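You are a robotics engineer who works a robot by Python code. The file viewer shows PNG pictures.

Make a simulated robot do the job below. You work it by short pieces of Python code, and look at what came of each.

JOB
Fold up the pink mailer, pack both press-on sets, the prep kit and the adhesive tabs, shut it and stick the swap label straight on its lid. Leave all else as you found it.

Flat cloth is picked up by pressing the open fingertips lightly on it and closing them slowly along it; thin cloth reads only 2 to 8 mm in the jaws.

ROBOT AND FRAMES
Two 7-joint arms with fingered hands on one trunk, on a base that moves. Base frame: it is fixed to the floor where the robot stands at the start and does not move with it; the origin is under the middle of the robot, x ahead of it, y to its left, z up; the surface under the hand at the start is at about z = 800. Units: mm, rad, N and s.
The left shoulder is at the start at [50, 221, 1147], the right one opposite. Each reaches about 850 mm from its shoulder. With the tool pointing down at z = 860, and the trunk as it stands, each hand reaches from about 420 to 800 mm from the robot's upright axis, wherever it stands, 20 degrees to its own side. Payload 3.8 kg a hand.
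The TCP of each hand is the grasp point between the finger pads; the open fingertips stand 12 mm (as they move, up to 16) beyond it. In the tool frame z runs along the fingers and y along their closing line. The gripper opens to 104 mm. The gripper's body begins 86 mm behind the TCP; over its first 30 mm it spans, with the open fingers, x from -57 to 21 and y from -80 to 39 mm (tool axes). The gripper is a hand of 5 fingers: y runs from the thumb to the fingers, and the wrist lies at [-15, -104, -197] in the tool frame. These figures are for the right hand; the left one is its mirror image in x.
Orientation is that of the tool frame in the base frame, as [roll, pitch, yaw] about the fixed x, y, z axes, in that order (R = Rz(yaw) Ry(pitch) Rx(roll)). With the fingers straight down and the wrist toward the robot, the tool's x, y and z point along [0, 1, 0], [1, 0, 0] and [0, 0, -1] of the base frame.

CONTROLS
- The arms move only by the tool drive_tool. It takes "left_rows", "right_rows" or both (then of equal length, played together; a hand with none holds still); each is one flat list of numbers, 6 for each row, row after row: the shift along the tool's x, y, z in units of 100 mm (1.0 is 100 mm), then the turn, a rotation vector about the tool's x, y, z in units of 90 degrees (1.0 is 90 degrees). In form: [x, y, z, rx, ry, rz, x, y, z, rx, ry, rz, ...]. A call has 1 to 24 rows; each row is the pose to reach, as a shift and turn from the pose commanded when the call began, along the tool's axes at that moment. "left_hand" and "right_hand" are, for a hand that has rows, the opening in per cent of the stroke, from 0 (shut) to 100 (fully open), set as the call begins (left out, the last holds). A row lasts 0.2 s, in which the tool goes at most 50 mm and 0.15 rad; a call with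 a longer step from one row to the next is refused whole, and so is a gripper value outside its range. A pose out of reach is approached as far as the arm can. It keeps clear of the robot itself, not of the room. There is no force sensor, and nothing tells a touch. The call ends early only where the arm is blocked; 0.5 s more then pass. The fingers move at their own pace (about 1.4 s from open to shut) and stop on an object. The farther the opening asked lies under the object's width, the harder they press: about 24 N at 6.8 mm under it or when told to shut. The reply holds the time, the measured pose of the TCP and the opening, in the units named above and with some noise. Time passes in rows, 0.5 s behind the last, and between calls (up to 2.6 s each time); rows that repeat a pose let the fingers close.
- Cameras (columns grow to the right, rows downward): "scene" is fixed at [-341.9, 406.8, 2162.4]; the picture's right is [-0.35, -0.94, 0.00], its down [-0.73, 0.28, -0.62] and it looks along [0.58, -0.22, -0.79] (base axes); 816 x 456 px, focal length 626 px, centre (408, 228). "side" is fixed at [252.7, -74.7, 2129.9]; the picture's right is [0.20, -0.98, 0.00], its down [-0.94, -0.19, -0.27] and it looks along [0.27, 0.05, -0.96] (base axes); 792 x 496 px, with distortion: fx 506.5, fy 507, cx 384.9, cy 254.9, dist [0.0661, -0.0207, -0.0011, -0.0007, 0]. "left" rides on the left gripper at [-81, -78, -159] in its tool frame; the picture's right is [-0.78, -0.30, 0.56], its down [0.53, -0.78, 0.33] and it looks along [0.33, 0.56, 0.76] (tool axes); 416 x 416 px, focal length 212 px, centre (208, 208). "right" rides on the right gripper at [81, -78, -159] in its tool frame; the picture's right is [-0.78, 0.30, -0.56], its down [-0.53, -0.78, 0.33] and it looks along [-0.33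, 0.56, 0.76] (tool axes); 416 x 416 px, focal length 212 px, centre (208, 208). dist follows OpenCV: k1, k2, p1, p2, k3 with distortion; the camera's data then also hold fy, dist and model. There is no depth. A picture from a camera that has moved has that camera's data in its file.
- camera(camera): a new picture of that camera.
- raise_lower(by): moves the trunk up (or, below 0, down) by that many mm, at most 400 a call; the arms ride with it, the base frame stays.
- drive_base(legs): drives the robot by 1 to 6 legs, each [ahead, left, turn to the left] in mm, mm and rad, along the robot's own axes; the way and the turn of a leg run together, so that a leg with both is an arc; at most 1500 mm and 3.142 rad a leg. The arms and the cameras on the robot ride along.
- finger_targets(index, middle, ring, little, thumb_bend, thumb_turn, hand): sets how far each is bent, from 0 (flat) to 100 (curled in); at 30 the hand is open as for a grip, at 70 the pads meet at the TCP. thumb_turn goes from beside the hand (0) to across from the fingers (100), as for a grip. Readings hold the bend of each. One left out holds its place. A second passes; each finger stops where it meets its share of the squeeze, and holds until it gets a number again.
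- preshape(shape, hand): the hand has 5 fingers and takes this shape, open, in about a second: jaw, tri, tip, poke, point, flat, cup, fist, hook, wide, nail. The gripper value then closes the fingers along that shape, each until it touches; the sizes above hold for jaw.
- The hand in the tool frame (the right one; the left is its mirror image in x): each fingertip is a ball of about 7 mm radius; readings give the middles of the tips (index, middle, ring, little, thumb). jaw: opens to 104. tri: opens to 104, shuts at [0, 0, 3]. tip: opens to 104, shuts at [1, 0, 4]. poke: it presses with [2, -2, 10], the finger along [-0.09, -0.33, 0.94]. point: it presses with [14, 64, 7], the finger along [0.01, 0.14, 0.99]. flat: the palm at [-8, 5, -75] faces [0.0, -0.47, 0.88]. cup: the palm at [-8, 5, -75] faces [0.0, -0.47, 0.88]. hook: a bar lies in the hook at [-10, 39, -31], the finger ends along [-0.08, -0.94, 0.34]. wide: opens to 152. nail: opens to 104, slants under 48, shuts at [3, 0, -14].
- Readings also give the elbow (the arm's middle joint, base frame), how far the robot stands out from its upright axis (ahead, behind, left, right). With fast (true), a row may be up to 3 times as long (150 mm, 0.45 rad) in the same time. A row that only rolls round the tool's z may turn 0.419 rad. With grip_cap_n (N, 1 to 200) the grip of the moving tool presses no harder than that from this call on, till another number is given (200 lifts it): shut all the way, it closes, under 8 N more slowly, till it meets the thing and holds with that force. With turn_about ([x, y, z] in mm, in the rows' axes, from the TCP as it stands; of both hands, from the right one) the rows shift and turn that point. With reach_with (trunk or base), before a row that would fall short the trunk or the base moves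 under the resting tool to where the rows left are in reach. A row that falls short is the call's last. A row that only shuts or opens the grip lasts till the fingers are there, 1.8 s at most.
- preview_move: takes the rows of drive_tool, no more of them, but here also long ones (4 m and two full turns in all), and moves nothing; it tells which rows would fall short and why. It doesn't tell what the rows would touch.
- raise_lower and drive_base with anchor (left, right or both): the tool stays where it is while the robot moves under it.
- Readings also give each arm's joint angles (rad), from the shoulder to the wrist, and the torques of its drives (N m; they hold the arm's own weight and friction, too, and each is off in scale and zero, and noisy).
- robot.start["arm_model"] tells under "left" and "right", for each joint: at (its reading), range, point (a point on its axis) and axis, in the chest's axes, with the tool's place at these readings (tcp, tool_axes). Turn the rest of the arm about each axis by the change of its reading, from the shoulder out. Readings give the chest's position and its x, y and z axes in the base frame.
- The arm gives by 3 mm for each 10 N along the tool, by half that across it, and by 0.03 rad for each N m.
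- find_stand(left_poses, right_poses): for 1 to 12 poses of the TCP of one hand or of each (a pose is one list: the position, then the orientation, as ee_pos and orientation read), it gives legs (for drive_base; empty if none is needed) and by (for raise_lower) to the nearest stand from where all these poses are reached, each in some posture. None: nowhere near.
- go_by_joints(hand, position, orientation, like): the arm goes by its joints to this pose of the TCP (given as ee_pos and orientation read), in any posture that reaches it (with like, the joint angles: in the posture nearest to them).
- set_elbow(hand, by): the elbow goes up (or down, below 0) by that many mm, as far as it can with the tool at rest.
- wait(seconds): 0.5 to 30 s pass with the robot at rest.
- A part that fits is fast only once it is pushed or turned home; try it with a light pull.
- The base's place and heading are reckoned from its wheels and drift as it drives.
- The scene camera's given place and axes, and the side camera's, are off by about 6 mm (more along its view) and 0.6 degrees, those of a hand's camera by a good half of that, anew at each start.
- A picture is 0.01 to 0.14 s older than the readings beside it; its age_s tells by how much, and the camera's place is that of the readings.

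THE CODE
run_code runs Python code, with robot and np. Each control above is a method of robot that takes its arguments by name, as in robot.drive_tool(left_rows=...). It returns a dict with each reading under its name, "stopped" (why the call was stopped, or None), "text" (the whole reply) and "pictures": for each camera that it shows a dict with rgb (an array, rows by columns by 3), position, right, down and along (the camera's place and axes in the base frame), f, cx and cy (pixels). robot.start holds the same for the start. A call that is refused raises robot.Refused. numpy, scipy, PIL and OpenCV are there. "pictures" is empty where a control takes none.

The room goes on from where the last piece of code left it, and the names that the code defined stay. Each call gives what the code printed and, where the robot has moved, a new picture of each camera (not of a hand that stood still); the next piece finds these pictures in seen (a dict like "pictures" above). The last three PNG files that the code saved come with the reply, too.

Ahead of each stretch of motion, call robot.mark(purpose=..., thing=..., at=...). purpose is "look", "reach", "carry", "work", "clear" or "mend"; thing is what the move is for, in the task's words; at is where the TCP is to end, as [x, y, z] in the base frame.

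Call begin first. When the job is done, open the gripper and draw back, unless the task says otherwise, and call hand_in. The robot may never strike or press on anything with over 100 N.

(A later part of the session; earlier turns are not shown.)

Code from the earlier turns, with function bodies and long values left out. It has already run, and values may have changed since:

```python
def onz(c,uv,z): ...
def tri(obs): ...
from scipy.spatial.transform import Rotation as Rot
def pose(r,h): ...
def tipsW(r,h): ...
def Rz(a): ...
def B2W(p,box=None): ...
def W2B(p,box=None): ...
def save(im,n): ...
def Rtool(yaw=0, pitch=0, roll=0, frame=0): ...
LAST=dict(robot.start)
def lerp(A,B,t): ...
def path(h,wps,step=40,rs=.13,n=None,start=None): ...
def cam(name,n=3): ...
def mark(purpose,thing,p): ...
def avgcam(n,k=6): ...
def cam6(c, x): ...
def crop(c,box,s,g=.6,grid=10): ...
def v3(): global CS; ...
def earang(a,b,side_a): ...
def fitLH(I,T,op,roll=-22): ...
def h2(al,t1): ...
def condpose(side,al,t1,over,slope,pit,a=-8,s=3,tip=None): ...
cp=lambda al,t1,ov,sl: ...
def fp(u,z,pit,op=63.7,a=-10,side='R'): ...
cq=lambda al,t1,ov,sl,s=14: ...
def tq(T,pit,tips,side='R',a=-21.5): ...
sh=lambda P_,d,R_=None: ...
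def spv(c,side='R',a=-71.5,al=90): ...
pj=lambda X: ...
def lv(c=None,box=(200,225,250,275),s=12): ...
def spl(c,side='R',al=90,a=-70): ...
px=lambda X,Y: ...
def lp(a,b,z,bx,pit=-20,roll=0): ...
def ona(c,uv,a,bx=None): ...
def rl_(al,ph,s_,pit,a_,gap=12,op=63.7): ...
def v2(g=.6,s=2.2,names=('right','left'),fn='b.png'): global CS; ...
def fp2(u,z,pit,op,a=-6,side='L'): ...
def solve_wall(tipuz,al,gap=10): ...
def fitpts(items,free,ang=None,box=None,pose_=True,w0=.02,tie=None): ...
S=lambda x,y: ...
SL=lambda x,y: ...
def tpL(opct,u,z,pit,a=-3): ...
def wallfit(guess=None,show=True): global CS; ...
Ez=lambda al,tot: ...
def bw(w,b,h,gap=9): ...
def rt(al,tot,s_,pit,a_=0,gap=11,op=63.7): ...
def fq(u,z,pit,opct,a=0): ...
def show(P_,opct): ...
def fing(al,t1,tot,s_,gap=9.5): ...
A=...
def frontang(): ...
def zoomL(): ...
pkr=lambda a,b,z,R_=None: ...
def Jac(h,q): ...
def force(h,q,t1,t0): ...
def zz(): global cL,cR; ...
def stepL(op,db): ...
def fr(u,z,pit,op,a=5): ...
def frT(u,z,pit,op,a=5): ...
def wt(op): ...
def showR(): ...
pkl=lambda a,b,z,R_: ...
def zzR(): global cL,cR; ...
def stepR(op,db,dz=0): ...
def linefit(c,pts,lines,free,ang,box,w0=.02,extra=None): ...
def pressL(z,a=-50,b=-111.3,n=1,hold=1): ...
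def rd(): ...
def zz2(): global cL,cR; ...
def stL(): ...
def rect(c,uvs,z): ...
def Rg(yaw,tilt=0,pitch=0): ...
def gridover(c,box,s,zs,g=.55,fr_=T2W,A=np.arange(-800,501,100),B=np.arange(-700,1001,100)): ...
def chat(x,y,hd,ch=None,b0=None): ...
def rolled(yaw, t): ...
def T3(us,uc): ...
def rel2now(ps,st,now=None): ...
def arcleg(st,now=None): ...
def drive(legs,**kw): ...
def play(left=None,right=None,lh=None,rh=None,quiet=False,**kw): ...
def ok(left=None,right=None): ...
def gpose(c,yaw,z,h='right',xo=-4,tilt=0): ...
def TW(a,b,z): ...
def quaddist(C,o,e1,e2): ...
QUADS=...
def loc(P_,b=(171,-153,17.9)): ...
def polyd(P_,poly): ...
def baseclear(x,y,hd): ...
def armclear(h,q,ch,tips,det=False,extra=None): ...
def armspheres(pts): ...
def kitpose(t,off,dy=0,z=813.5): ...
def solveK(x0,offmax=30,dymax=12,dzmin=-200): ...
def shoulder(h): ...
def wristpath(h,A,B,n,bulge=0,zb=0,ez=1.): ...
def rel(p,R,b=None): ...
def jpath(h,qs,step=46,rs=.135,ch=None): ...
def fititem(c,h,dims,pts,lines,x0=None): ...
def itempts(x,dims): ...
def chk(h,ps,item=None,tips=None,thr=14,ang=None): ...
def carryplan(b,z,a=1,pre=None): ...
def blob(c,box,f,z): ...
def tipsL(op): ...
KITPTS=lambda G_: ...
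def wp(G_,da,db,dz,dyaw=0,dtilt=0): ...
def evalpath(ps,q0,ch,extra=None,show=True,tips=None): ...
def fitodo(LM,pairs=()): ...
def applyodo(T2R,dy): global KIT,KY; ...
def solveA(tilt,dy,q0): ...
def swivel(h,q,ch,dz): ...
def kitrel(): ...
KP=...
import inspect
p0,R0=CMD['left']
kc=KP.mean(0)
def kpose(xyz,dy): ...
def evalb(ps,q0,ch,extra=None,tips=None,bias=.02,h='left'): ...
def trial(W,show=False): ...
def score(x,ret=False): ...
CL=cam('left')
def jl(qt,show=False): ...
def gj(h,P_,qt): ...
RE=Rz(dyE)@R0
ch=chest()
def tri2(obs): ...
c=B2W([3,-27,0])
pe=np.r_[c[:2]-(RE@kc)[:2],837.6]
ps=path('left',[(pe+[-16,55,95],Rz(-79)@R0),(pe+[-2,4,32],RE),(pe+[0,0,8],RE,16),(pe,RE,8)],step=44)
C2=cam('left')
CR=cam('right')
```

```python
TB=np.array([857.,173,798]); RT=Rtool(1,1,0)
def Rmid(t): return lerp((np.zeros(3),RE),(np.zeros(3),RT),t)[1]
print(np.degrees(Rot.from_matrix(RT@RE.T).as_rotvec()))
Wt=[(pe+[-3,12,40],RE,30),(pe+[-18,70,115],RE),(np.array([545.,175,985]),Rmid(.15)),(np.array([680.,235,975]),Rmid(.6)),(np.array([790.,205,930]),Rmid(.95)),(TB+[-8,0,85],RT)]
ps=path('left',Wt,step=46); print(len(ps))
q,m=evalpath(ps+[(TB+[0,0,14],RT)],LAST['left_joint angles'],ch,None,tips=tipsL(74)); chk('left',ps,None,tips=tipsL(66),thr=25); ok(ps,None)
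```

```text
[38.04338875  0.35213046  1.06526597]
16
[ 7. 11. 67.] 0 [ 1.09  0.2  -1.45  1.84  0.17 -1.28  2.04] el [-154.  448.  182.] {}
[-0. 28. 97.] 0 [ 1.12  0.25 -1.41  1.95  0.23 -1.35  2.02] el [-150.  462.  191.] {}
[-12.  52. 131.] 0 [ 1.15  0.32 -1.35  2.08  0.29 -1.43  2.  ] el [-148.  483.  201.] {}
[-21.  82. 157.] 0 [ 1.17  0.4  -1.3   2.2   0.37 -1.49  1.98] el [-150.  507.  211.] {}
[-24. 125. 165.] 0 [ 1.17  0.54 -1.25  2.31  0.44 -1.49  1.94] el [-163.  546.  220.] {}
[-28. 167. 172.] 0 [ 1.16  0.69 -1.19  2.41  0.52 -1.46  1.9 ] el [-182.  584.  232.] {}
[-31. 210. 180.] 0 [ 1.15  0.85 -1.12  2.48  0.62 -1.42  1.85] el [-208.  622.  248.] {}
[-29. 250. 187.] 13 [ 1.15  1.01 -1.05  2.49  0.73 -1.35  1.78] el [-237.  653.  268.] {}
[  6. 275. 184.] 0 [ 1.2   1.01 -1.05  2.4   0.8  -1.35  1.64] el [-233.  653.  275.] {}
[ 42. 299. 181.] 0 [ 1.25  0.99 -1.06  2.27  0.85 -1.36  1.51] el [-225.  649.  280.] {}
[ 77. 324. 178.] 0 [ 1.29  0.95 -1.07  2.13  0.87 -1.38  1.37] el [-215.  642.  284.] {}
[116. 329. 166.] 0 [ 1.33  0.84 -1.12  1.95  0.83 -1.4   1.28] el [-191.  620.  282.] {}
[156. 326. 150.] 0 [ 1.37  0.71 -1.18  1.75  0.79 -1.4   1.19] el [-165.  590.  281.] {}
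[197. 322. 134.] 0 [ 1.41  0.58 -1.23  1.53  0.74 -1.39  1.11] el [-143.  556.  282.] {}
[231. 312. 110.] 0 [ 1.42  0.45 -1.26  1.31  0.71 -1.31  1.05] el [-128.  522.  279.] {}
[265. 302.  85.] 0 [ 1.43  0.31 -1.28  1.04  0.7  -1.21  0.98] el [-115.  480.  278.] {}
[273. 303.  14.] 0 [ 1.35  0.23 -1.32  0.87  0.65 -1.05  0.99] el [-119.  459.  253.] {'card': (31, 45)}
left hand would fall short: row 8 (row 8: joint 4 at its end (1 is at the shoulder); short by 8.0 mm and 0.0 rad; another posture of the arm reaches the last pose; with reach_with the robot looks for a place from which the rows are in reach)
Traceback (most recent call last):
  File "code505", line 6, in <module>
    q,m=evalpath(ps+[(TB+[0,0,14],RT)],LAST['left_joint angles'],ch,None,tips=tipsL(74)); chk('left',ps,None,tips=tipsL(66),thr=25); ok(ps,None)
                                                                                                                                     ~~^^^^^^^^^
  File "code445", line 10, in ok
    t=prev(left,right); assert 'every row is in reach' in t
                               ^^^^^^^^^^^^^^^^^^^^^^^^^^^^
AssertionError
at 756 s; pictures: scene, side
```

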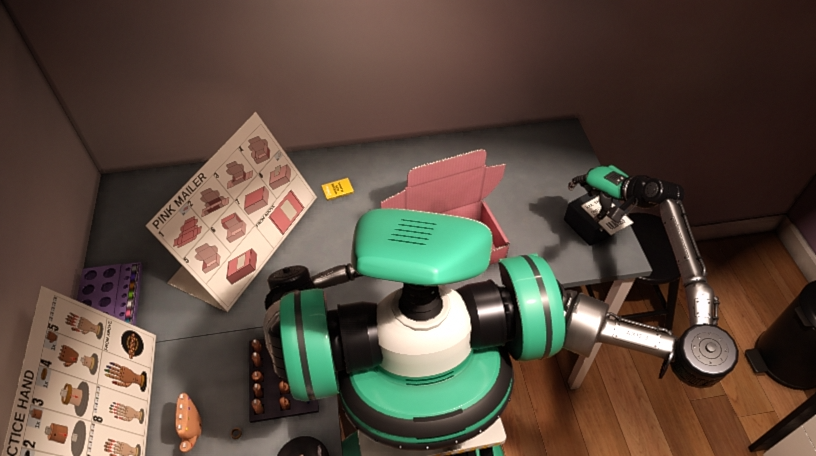

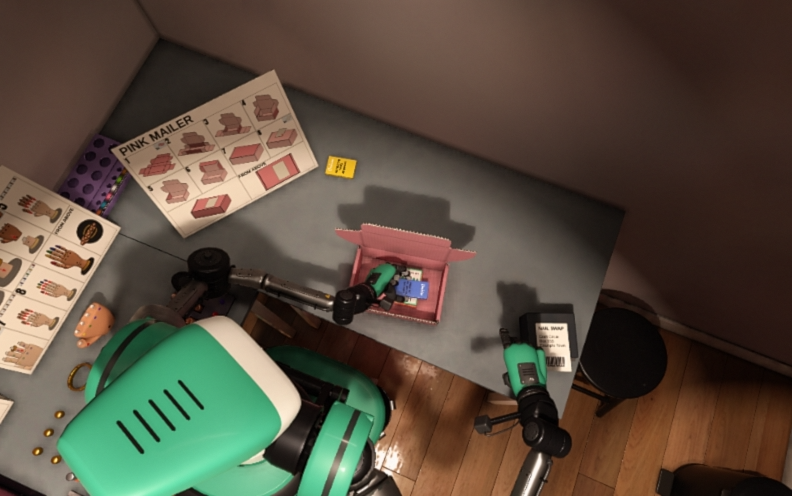

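```python
Wt=[(pe+[-3,10,40],RE,30),(pe+[-14,65,105],Rmid(.25)),(np.array([548.,170,955]),Rmid(.7)),(np.array([670.,225,950]),Rmid(1)),(np.array([790.,200,915]),RT),(TB+[-8,0,80],RT)]
ps=path('left',Wt,step=46); print(len(ps))
q,m=evalpath(ps+[(TB+[0,0,14],RT)],LAST['left_joint angles'],ch,None,tips=tipsL(74)); chk('left',ps,None,tips=tipsL(66),thr=25); ok(ps,None)
```

```text
15
[ 7. 10. 68.] 0 [ 1.09  0.19 -1.44  1.84  0.18 -1.28  2.04] el [-153.  447.  182.] {}
[-0. 28. 99.] 0 [ 1.14  0.22 -1.4   1.93  0.26 -1.4   1.99] el [-146.  455.  196.] {}
[-11.  55. 132.] 0 [ 1.21  0.25 -1.35  2.03  0.38 -1.55  1.93] el [-137.  464.  214.] {}
[-18.  93. 147.] 0 [ 1.24  0.32 -1.31  2.12  0.46 -1.65  1.87] el [-136.  485.  225.] {}
[-21. 137. 150.] 0 [ 1.25  0.43 -1.28  2.21  0.53 -1.7   1.82] el [-142.  516.  233.] {}
[-25. 181. 153.] 0 [ 1.26  0.54 -1.24  2.29  0.6  -1.74  1.76] el [-152.  547.  243.] {}
[-29. 225. 156.] 0 [ 1.27  0.66 -1.21  2.36  0.67 -1.76  1.7 ] el [-166.  577.  253.] {}
[ -9. 258. 156.] 0 [ 1.29  0.74 -1.19  2.32  0.71 -1.74  1.6 ] el [-176.  595.  263.] {}
[ 28. 283. 154.] 0 [ 1.32  0.76 -1.19  2.21  0.74 -1.69  1.48] el [-177.  601.  271.] {}
[ 64. 308. 153.] 0 [ 1.35  0.76 -1.2   2.09  0.74 -1.66  1.36] el [-175.  601.  278.] {}
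[104. 319. 145.] 0 [ 1.37  0.72 -1.21  1.93  0.73 -1.59  1.27] el [-167.  592.  280.] {}
[146. 318. 133.] 0 [ 1.38  0.65 -1.23  1.75  0.71 -1.51  1.2 ] el [-155.  573.  277.] {}
[189. 317. 121.] 0 [ 1.4   0.56 -1.24  1.54  0.7  -1.42  1.12] el [-141.  551.  277.] {}
[228. 311. 102.] 0 [ 1.41  0.45 -1.26  1.32  0.69 -1.32  1.06] el [-128.  520.  275.] {}
[265. 302.  80.] 0 [ 1.42  0.3  -1.27  1.04  0.69 -1.2   0.98] el [-116.  479.  274.] {}
[273. 303.  14.] 0 [ 1.35  0.23 -1.3   0.87  0.64 -1.05  0.98] el [-119.  458.  252.] {'card': (31, 45)}
5 [  4. 156. 153.] {'flL': (23.5, 20)} 
every row is in reach
at 756 s; pictures: scene, side
```

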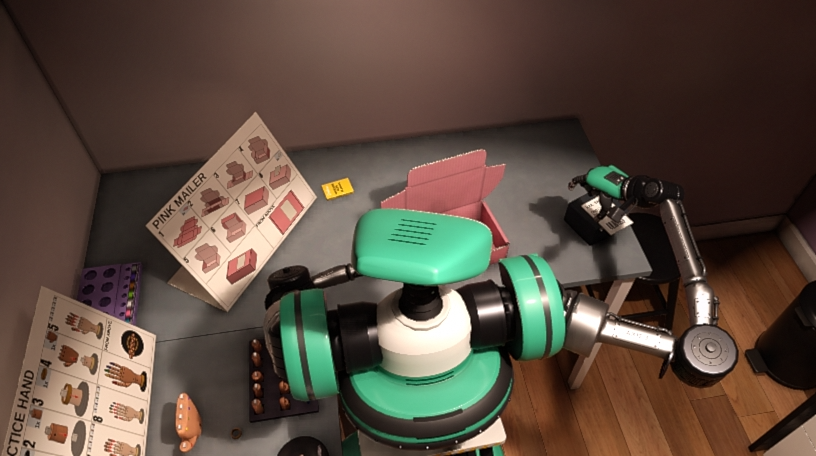

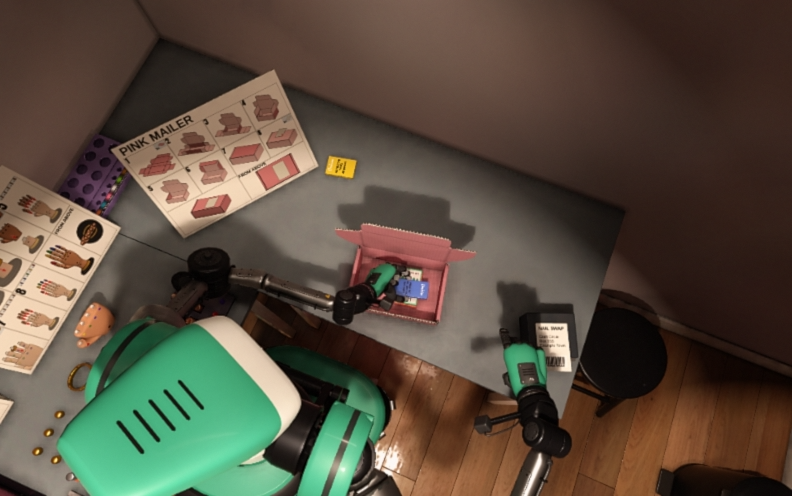

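```python
mark('clear','prep kit',ps[2])
r=play(left=[(pe,RE)],lh=58)
assert LAST['left_gripper_mm' if 'left_gripper_mm' in LAST else [k for k in LAST if k.startswith('left') and ('open' in k or 'grip' in k)][0]]>52
r=play(left=ps[:3],quiet=True)
mark('reach','adhesive tabs',TB+[0,0,14])
r=play(left=ps[3:],lh=70)
C2=cam('left'); save(crop(C2,(170,170,330,330),8,g=.9),'a.png')
```

```text
["left joints allow a turn about the tool's z of: [6.283, -1.745]"]
left box [  6.1 -25.1  40.4] err(box ax) [-1.2 -1.1  0.8] rot [ 0.2 -0.3  0.1] open 64.5 q [ 1.08  0.18 -1.49  1.77  0.14 -1.23  2.08] tq [10.97, -1.45, 3.71, 5.02, -0.58, 0.0, 0.26]
   tips box [[44.6, -26.1, 37.9], [0.9, 11.0, 72.1], [-2.5, 28.4, 68.5], [-3.1, 41.5, 66.8], [-32.4, -28.1, 37.9]] bend [45.0, 93.0, 95.0, 97.0, 45.0, 100.0]
["left joints allow a turn about the tool's z of: [5.061, -1.396]"]
["left joints allow a turn about the tool's z of: [1.222, -0.698]"]
left box [313.5 223.1  84.6] err(box ax) [ 2.8 -0.9  4.6] rot [-0.1  0.1 -0. ] open 73.9 q [ 1.43  0.29 -1.26  1.01  0.7  -1.2   0.96] tq [18.56, -0.1, 3.74, 3.92, -0.69, 0.4, 0.2]
   tips box [[356.9, 224.7, 81.1], [308.3, 231.5, 131.9], [304.8, 248.3, 139.3], [304.0, 258.5, 146.3], [269.5, 221.7, 80.7]] bend [42.0, 93.0, 95.0, 96.0, 41.0, 100.0]
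at 762 s; pictures: scene, left, side, a.png
```

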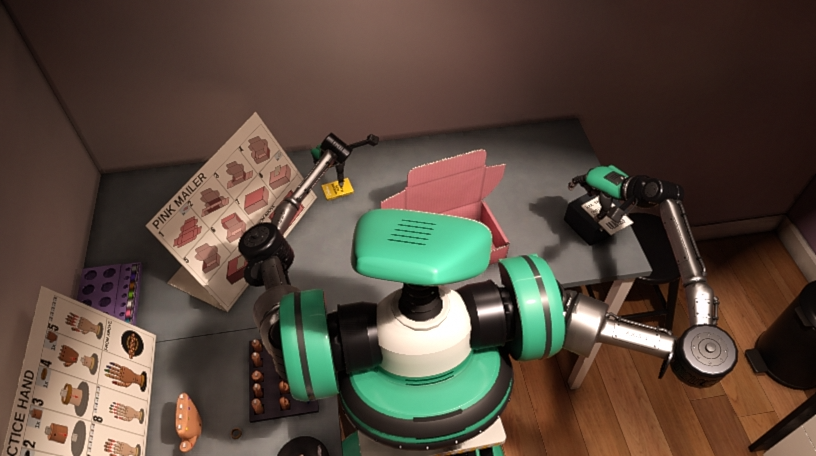

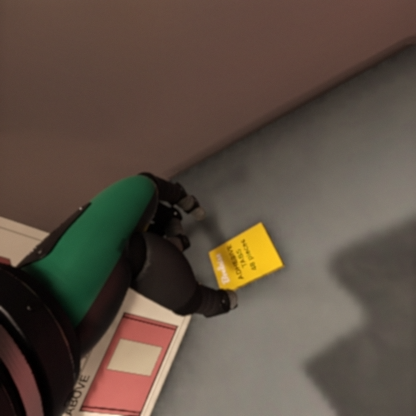

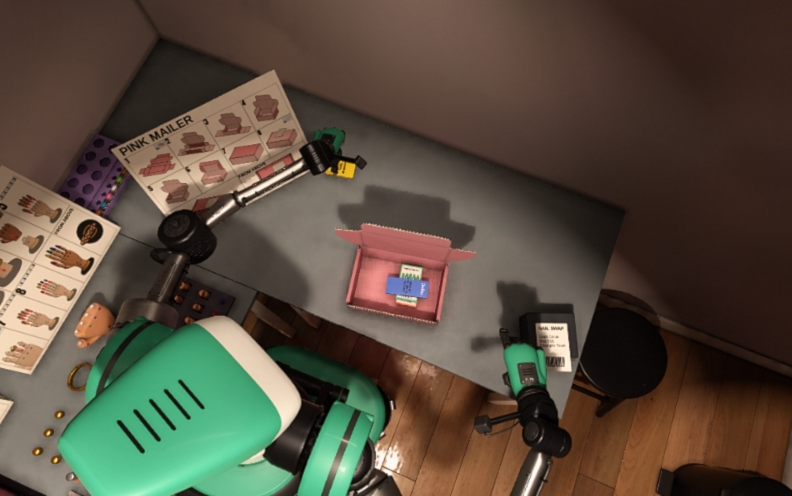

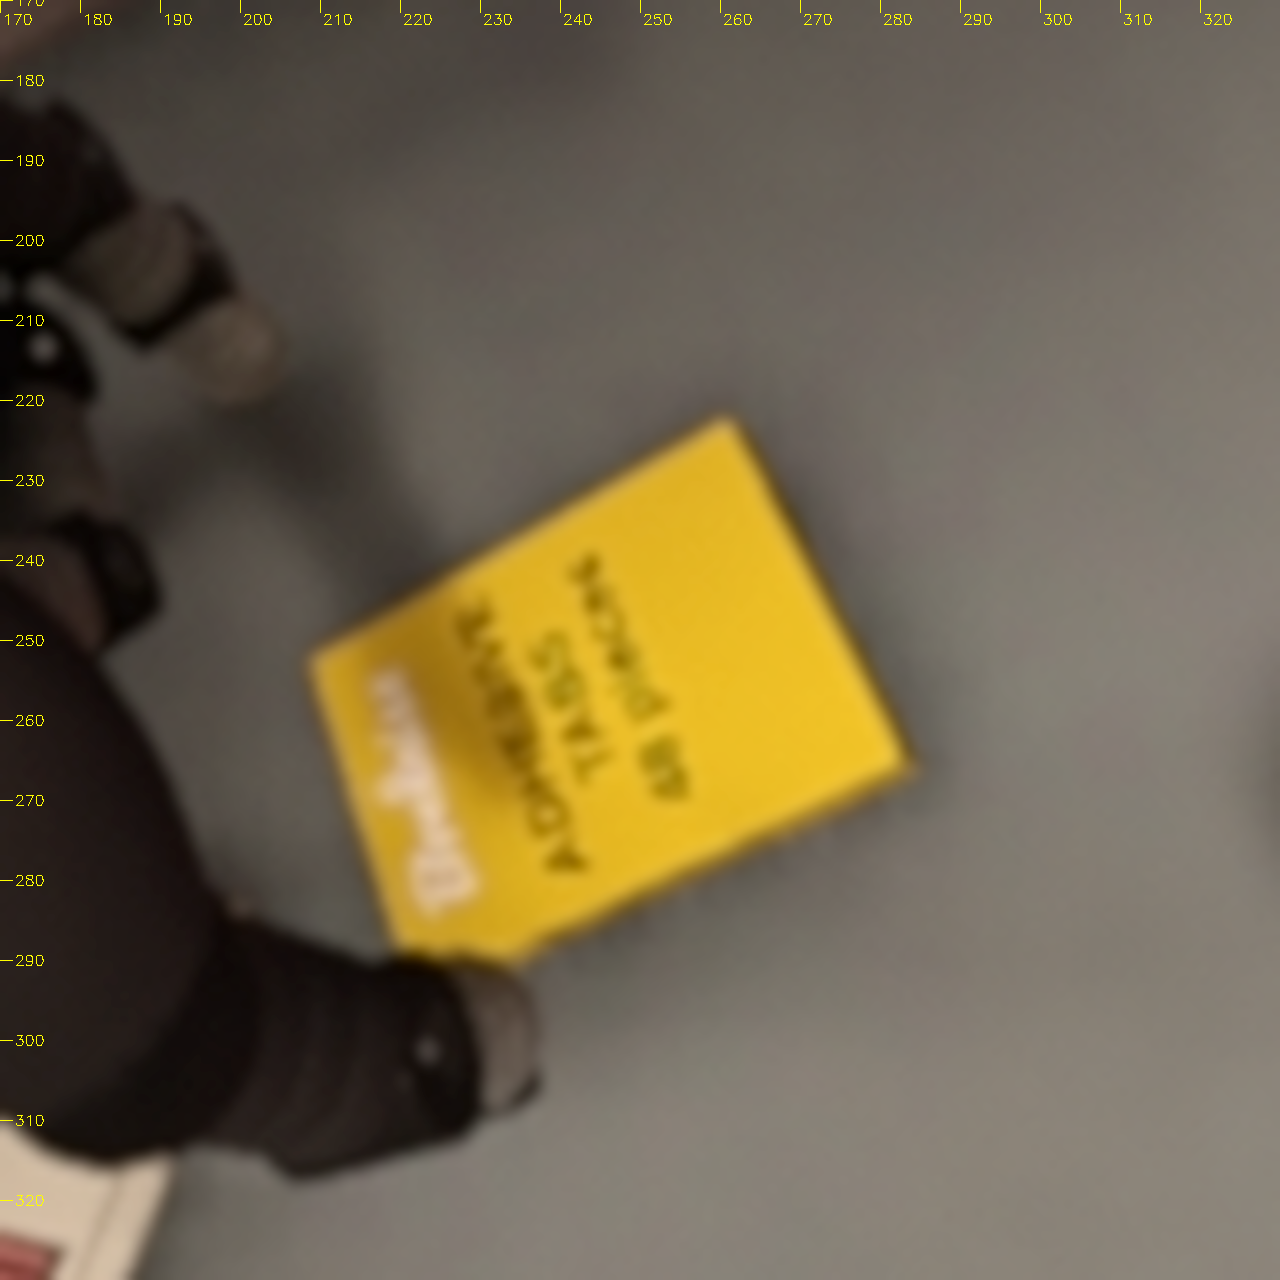

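```python
off=np.array([.5,.5])
for a_,b_ in (((208.3,252.3),(193.5,187.5)),((261,221.5),(225.3,184.3)),((283,264),(230.3,201.0))):
    X,e=tri([(C2,np.array(a_)),(CL,np.array(b_))]); print(X.round(1),e)
for z in (803,806,809):
    Pt=np.array([onz(C2,uv,z) for uv in ((208.3,252.3),(261,221.5),(283,264))]); print(z,Pt.round(1).tolist(),((Pt[0]+Pt[2])/2).round(1),[round(np.linalg.norm(Pt[i]-Pt[i+1]),1) for i in range(2)],np.degrees(np.arctan2(*(Pt[1]-Pt[0])[1::-1])),np.degrees(np.arctan2(*(Pt[1]-Pt[2])[1::-1])))
print(onz(C2,(284.5,266.8),798))
A=avgcam('left') if 'n' not in inspect.signature(avgcam).parameters else avgcam('left',n=6)
save(np.hstack([crop(A,(240,245,295,300),16,g=1.3),crop(CL,(188,175,238,225),17.6,g=1.5)]),'a.png')
print(pose(LAST,'left')[0],tipsW(LAST,'left')[[0,4]])
```

```text
[882.1 214.7 811.7] [array([0.3, 0.2]), array([-0.1, -0.1])]
[881.2 134.7 813. ] [array([1.4, 0.6]), array([-0.4, -0.5])]
[828.9 134.5 809.8] [array([1.7, 0.6]), array([-0.6, -0.5])]
803 [[886.7, 219.9, 803.0], [887.6, 137.8, 803.0], [831.9, 137.1, 803.0]] [859.3 178.5 803. ] [np.float64(82.1), np.float64(55.7)] -89.32309271599769 0.7377921134713862
806 [[885.2, 218.2, 806.0], [886.2, 137.2, 806.0], [831.2, 136.5, 806.0]] [858.2 177.4 806. ] [np.float64(81.0), np.float64(55.0)] -89.32309271599769 0.7377921134713962
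809 [[883.8, 216.6, 809.0], [884.7, 136.6, 809.0], [830.4, 135.9, 809.0]] [857.1 176.2 809. ] [np.float64(80.0), np.float64(54.3)] -89.32309271599767 0.737792113471375
[829.85286944 137.97882789 798.        ]
Traceback (most recent call last):
  File "code508", line 7, in <module>
    A=avgcam('left') if 'n' not in inspect.signature(avgcam).parameters else avgcam('left',n=6)
                                                                             ~~~~~~^^^^^^^^^^^^
TypeError: avgcam() got multiple values for argument 'n'
at 762 s; pictures: none, as the robot has not moved
```

```python
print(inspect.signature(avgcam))
A=avgcam('left',6)
save(np.hstack([crop(A,(240,245,295,300),16,g=1.3),crop(CL,(188,175,238,225),17.6,g=1.5)]),'a.png')
print(pose(LAST,'left')[0],tipsW(LAST,'left')[[0,4]])
```

```text
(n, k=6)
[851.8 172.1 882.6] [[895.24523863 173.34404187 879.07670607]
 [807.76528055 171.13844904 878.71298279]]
at 762 s; pictures: a.png
```

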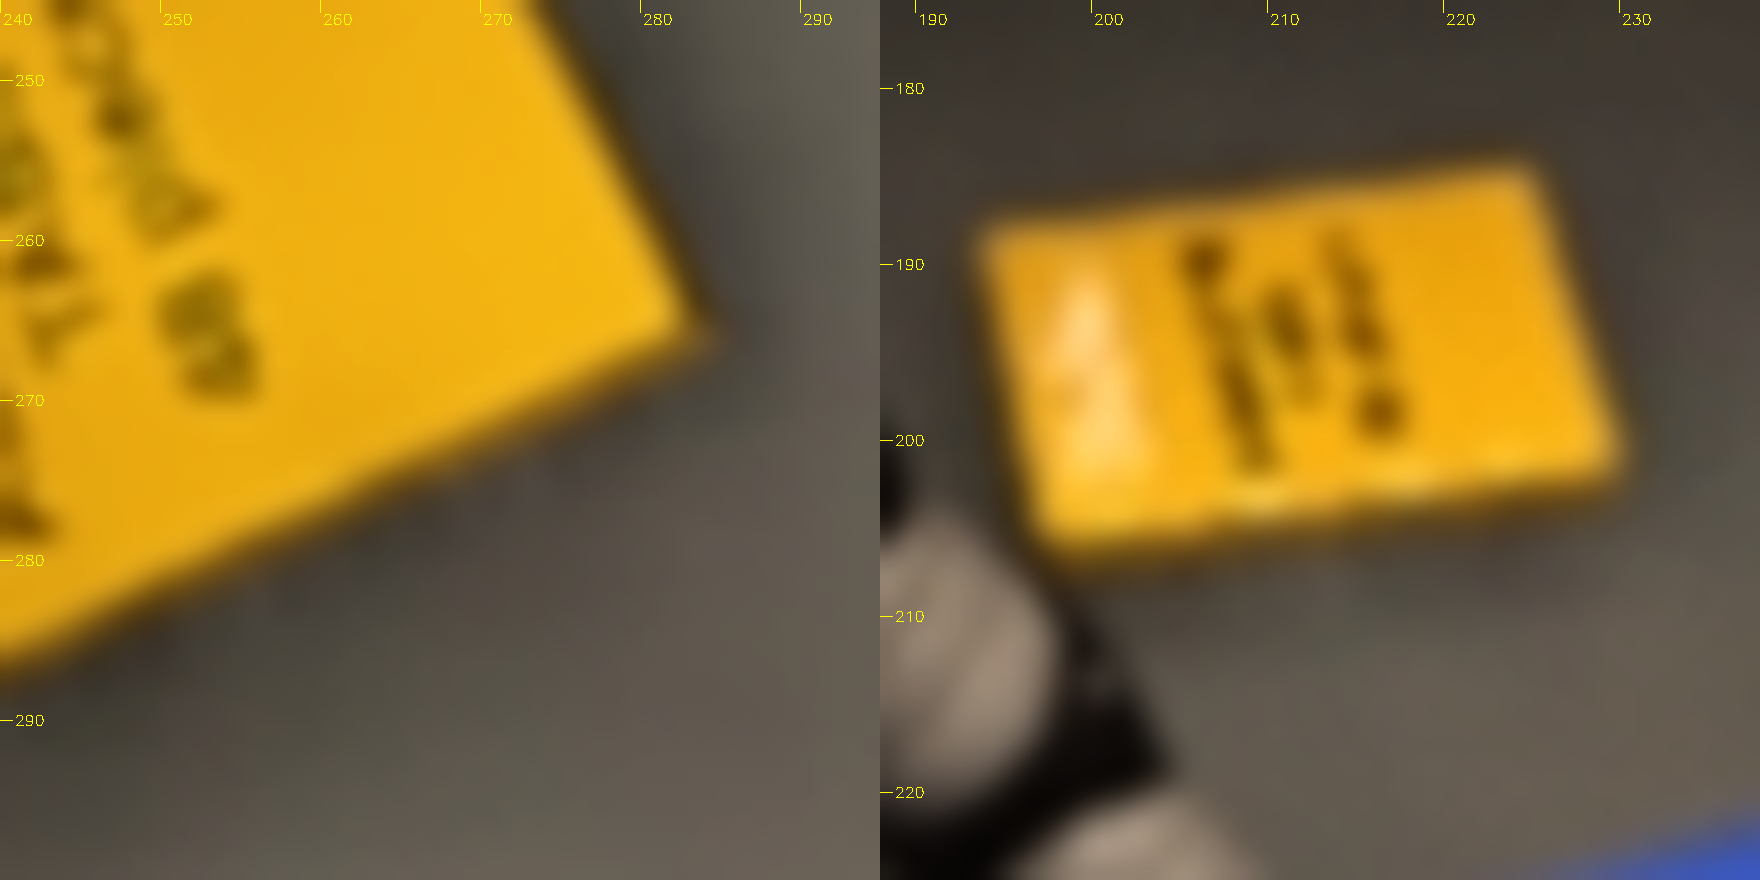

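```python
TB=np.array([857.,176,798])
ps=path('left',[(TB+[-1,0,35],RT,30),(TB+[-1,0,17],RT,10)]); ok(ps,None); r=play(left=ps); print(pose(LAST,'left')[0],tipsW(LAST,'left')[[0,4]]-TB)
C3=cam('left'); save(crop(C3,(160,170,320,330),8,g=.8),'a.png')
```

```text
every row is in reach
["left joints allow a turn about the tool's z of: [1.047, -0.524]"]
left box [318.3 226.6  17.2] err(box ax) [ 0.6 -0.4  0.2] rot [ 0.1 -0.  -0. ] open 73.9 q [ 1.35  0.24 -1.31  0.88  0.65 -1.05  0.98] tq [17.97, 0.77, 3.36, 4.08, -0.65, 0.33, 0.3]
   tips box [[361.7, 228.2, 13.8], [313.0, 234.9, 64.5], [309.4, 251.7, 71.9], [308.7, 261.9, 79.0], [274.2, 225.3, 13.2]] bend [42.0, 93.0, 95.0, 96.0, 41.0, 100.0]
[856.6 175.6 815.2] [[ 43.05207656   0.85111921  13.76463344]
 [-44.42699335  -1.35355435  13.22450117]]
at 763 s; pictures: scene, left, side, a.png
```

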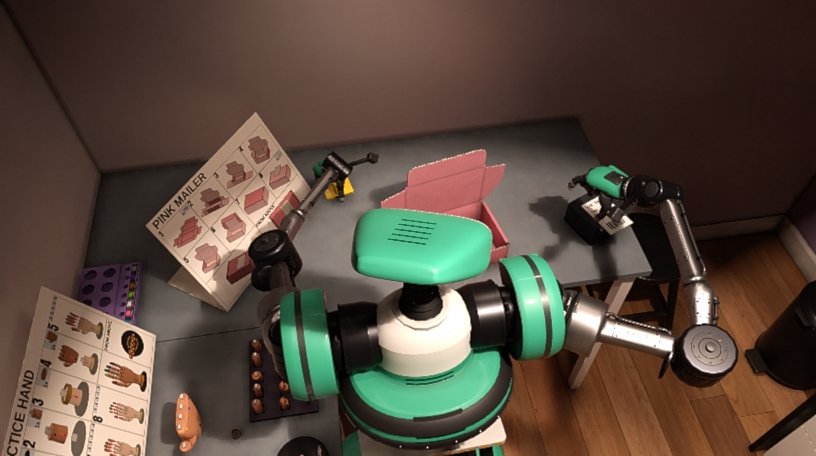

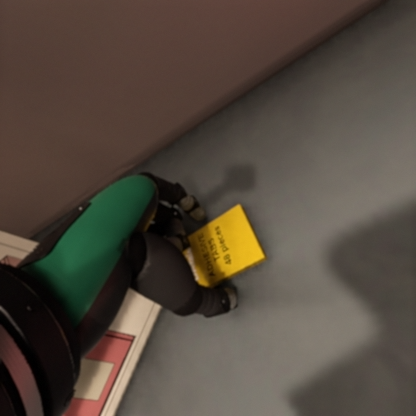

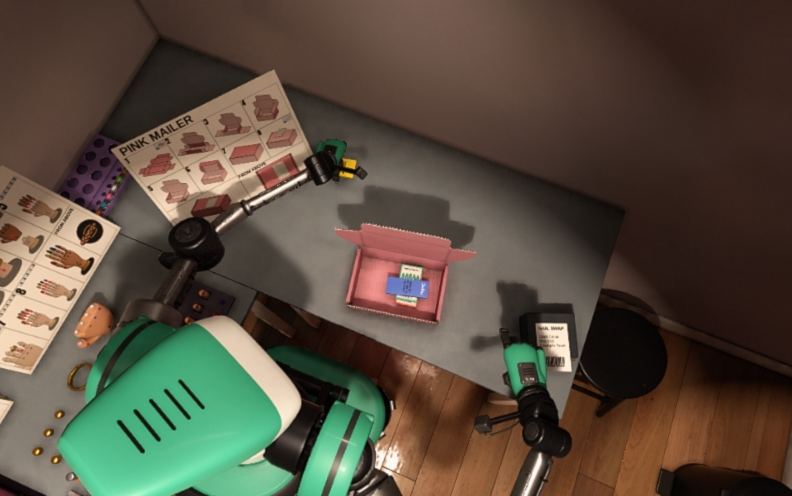

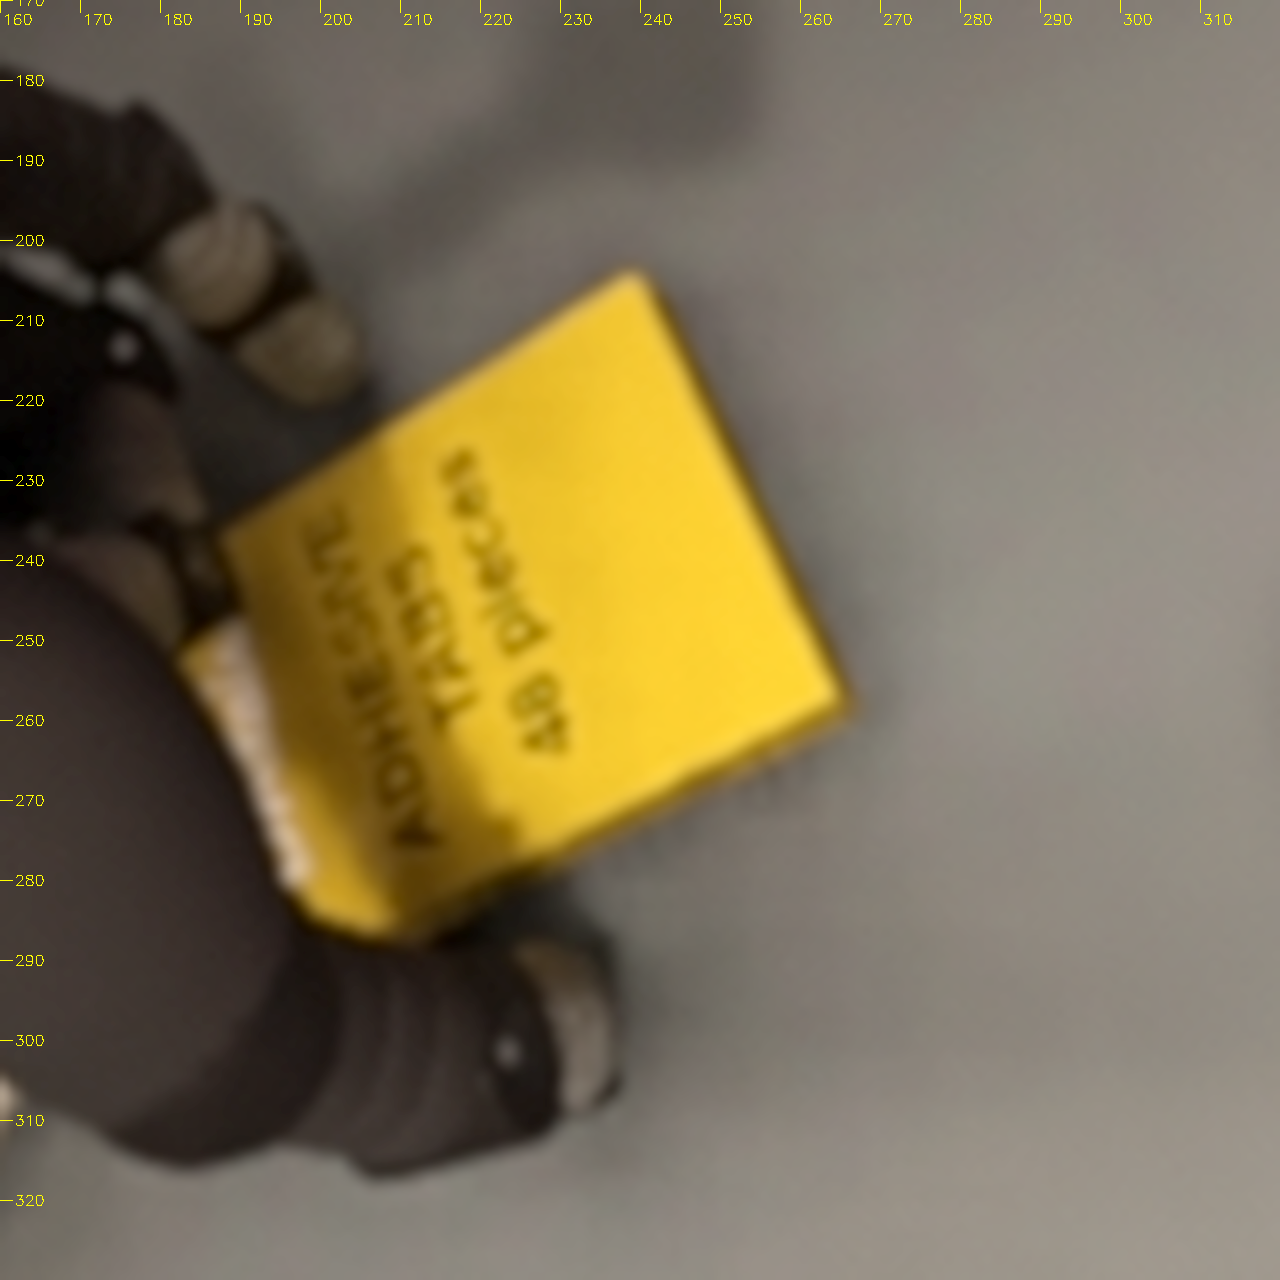

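```python
G=(TB+[-.7,0,12.8],RT)
r=play(left=[G],quiet=True); print(tipsW(LAST,'left')[[0,4]]-TB,LAST['left_drive torques'] if 'left_drive torques' in LAST else '')
r=play(left=[G],lh=0,grip_cap_n=8); print(tipsW(LAST,'left')[[0,4]]-TB)
C3=cam('left'); save(crop(C3,(160,170,320,330),8,g=.8),'a.png')
```

```text
["left joints allow a turn about the tool's z of: [0.873, -0.524]"]
[[ 42.75207656   2.25111921  10.96463344]
 [-44.72699335   0.04644565  10.42450117]] 
["left joints allow a turn about the tool's z of: [0.873, -0.524]"]
left box [316.5 227.5  14.3] err(box ax) [-1.5  0.5  1.5] rot [ 0.1  0.2 -0. ] open 48.8 q [ 1.35  0.24 -1.31  0.88  0.65 -1.05  0.98] tq [16.91, 1.4, 2.44, 3.12, -0.73, 0.33, 0.25]
   tips box [[343.1, 227.9, 10.6], [311.1, 235.8, 65.9], [307.7, 251.9, 73.8], [306.6, 262.8, 80.7], [278.7, 226.1, 11.3]] bend [54.0, 96.0, 98.0, 99.0, 49.0, 100.0]
[[ 24.45814794   0.66233103  10.5882892 ]
 [-39.94853607  -0.54658479  11.34827428]]
at 766 s; pictures: scene, left, side, a.png
```

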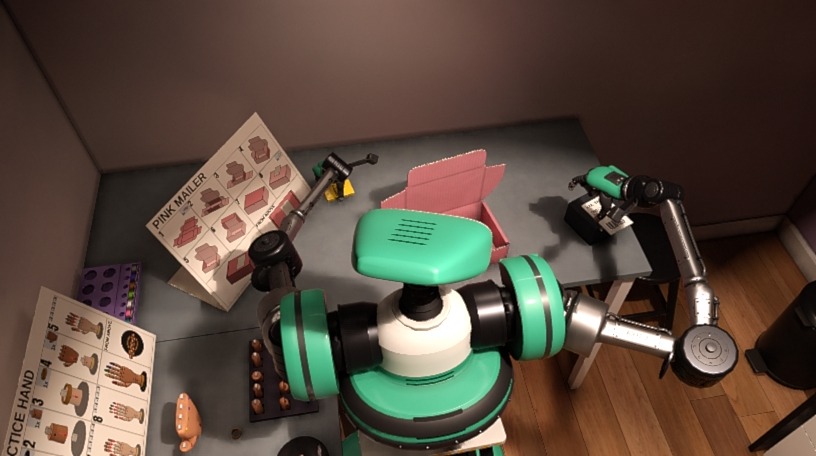

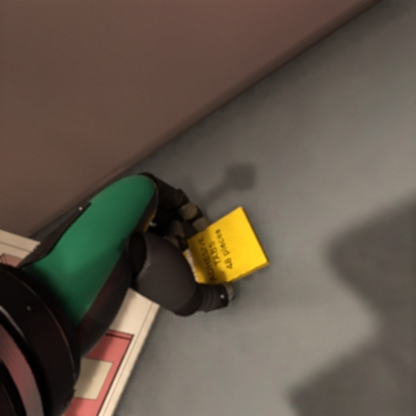

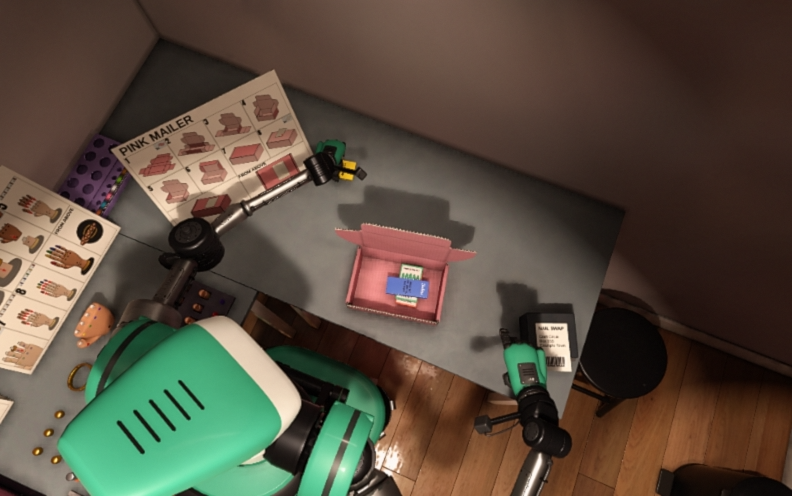

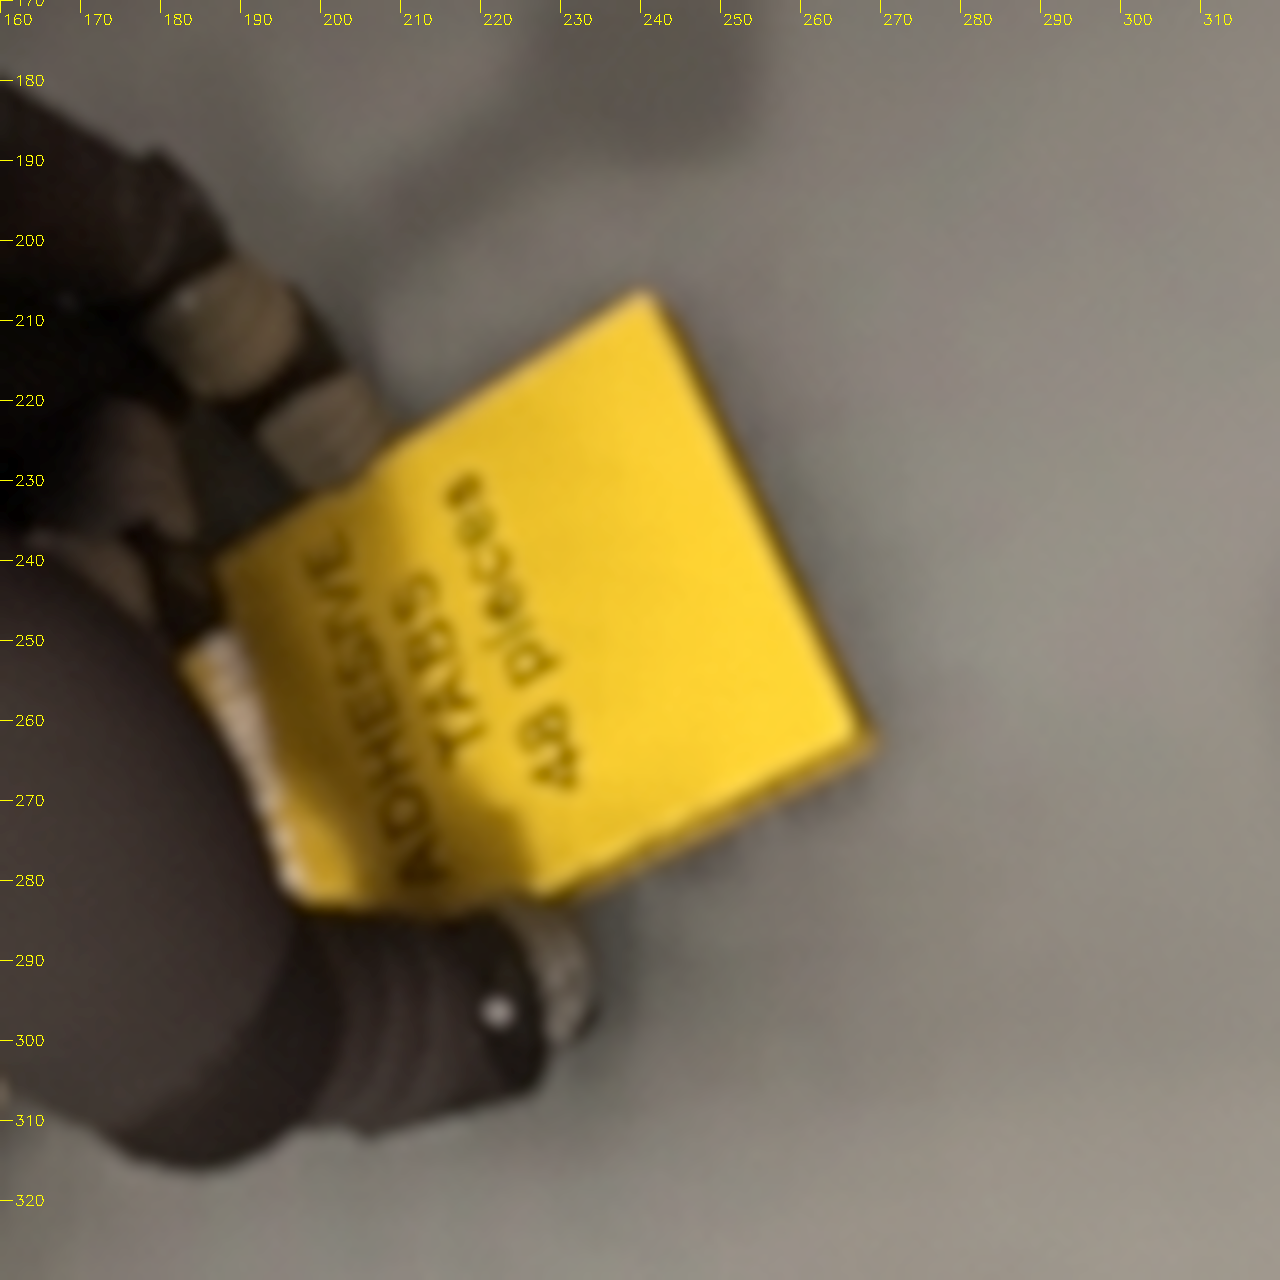

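```python
mark('carry','adhesive tabs',B2W([3,-27,52]))
ps=path('left',[(G[0]+[0,0,16],RT,8),(G[0]+[-4,0,36],RT,20)]); r=play(left=ps)
C3=cam('left'); save(crop(C3,(160,170,320,330),8,g=.8),'a.png'); print(LAST['left_fingertips'])
```

```text
["left joints allow a turn about the tool's z of: [1.047, -0.698]"]
left box [315.2 228.6  48.9] err(box ax) [1.3 1.6 0.1] rot [ 0.2 -0.1 -0. ] open 48.0 q [ 1.38  0.28 -1.28  0.98  0.66 -1.13  0.98] tq [18.1, 0.17, 4.29, 3.76, -0.63, 0.36, 0.21]
   tips box [[341.9, 229.0, 45.3], [311.6, 237.5, 106.9], [309.1, 253.4, 114.5], [307.1, 266.0, 119.5], [277.5, 227.2, 45.8]] bend [54.0, 100.0, 100.0, 100.0, 50.0, 100.0]
[[-0.3, 26.6, 4.1], [9.2, -2.3, -58.0], [25.2, -4.3, -65.6], [37.9, -5.9, -70.6], [-0.4, -37.8, 2.4]]
at 767 s; pictures: scene, left, side, a.png
```

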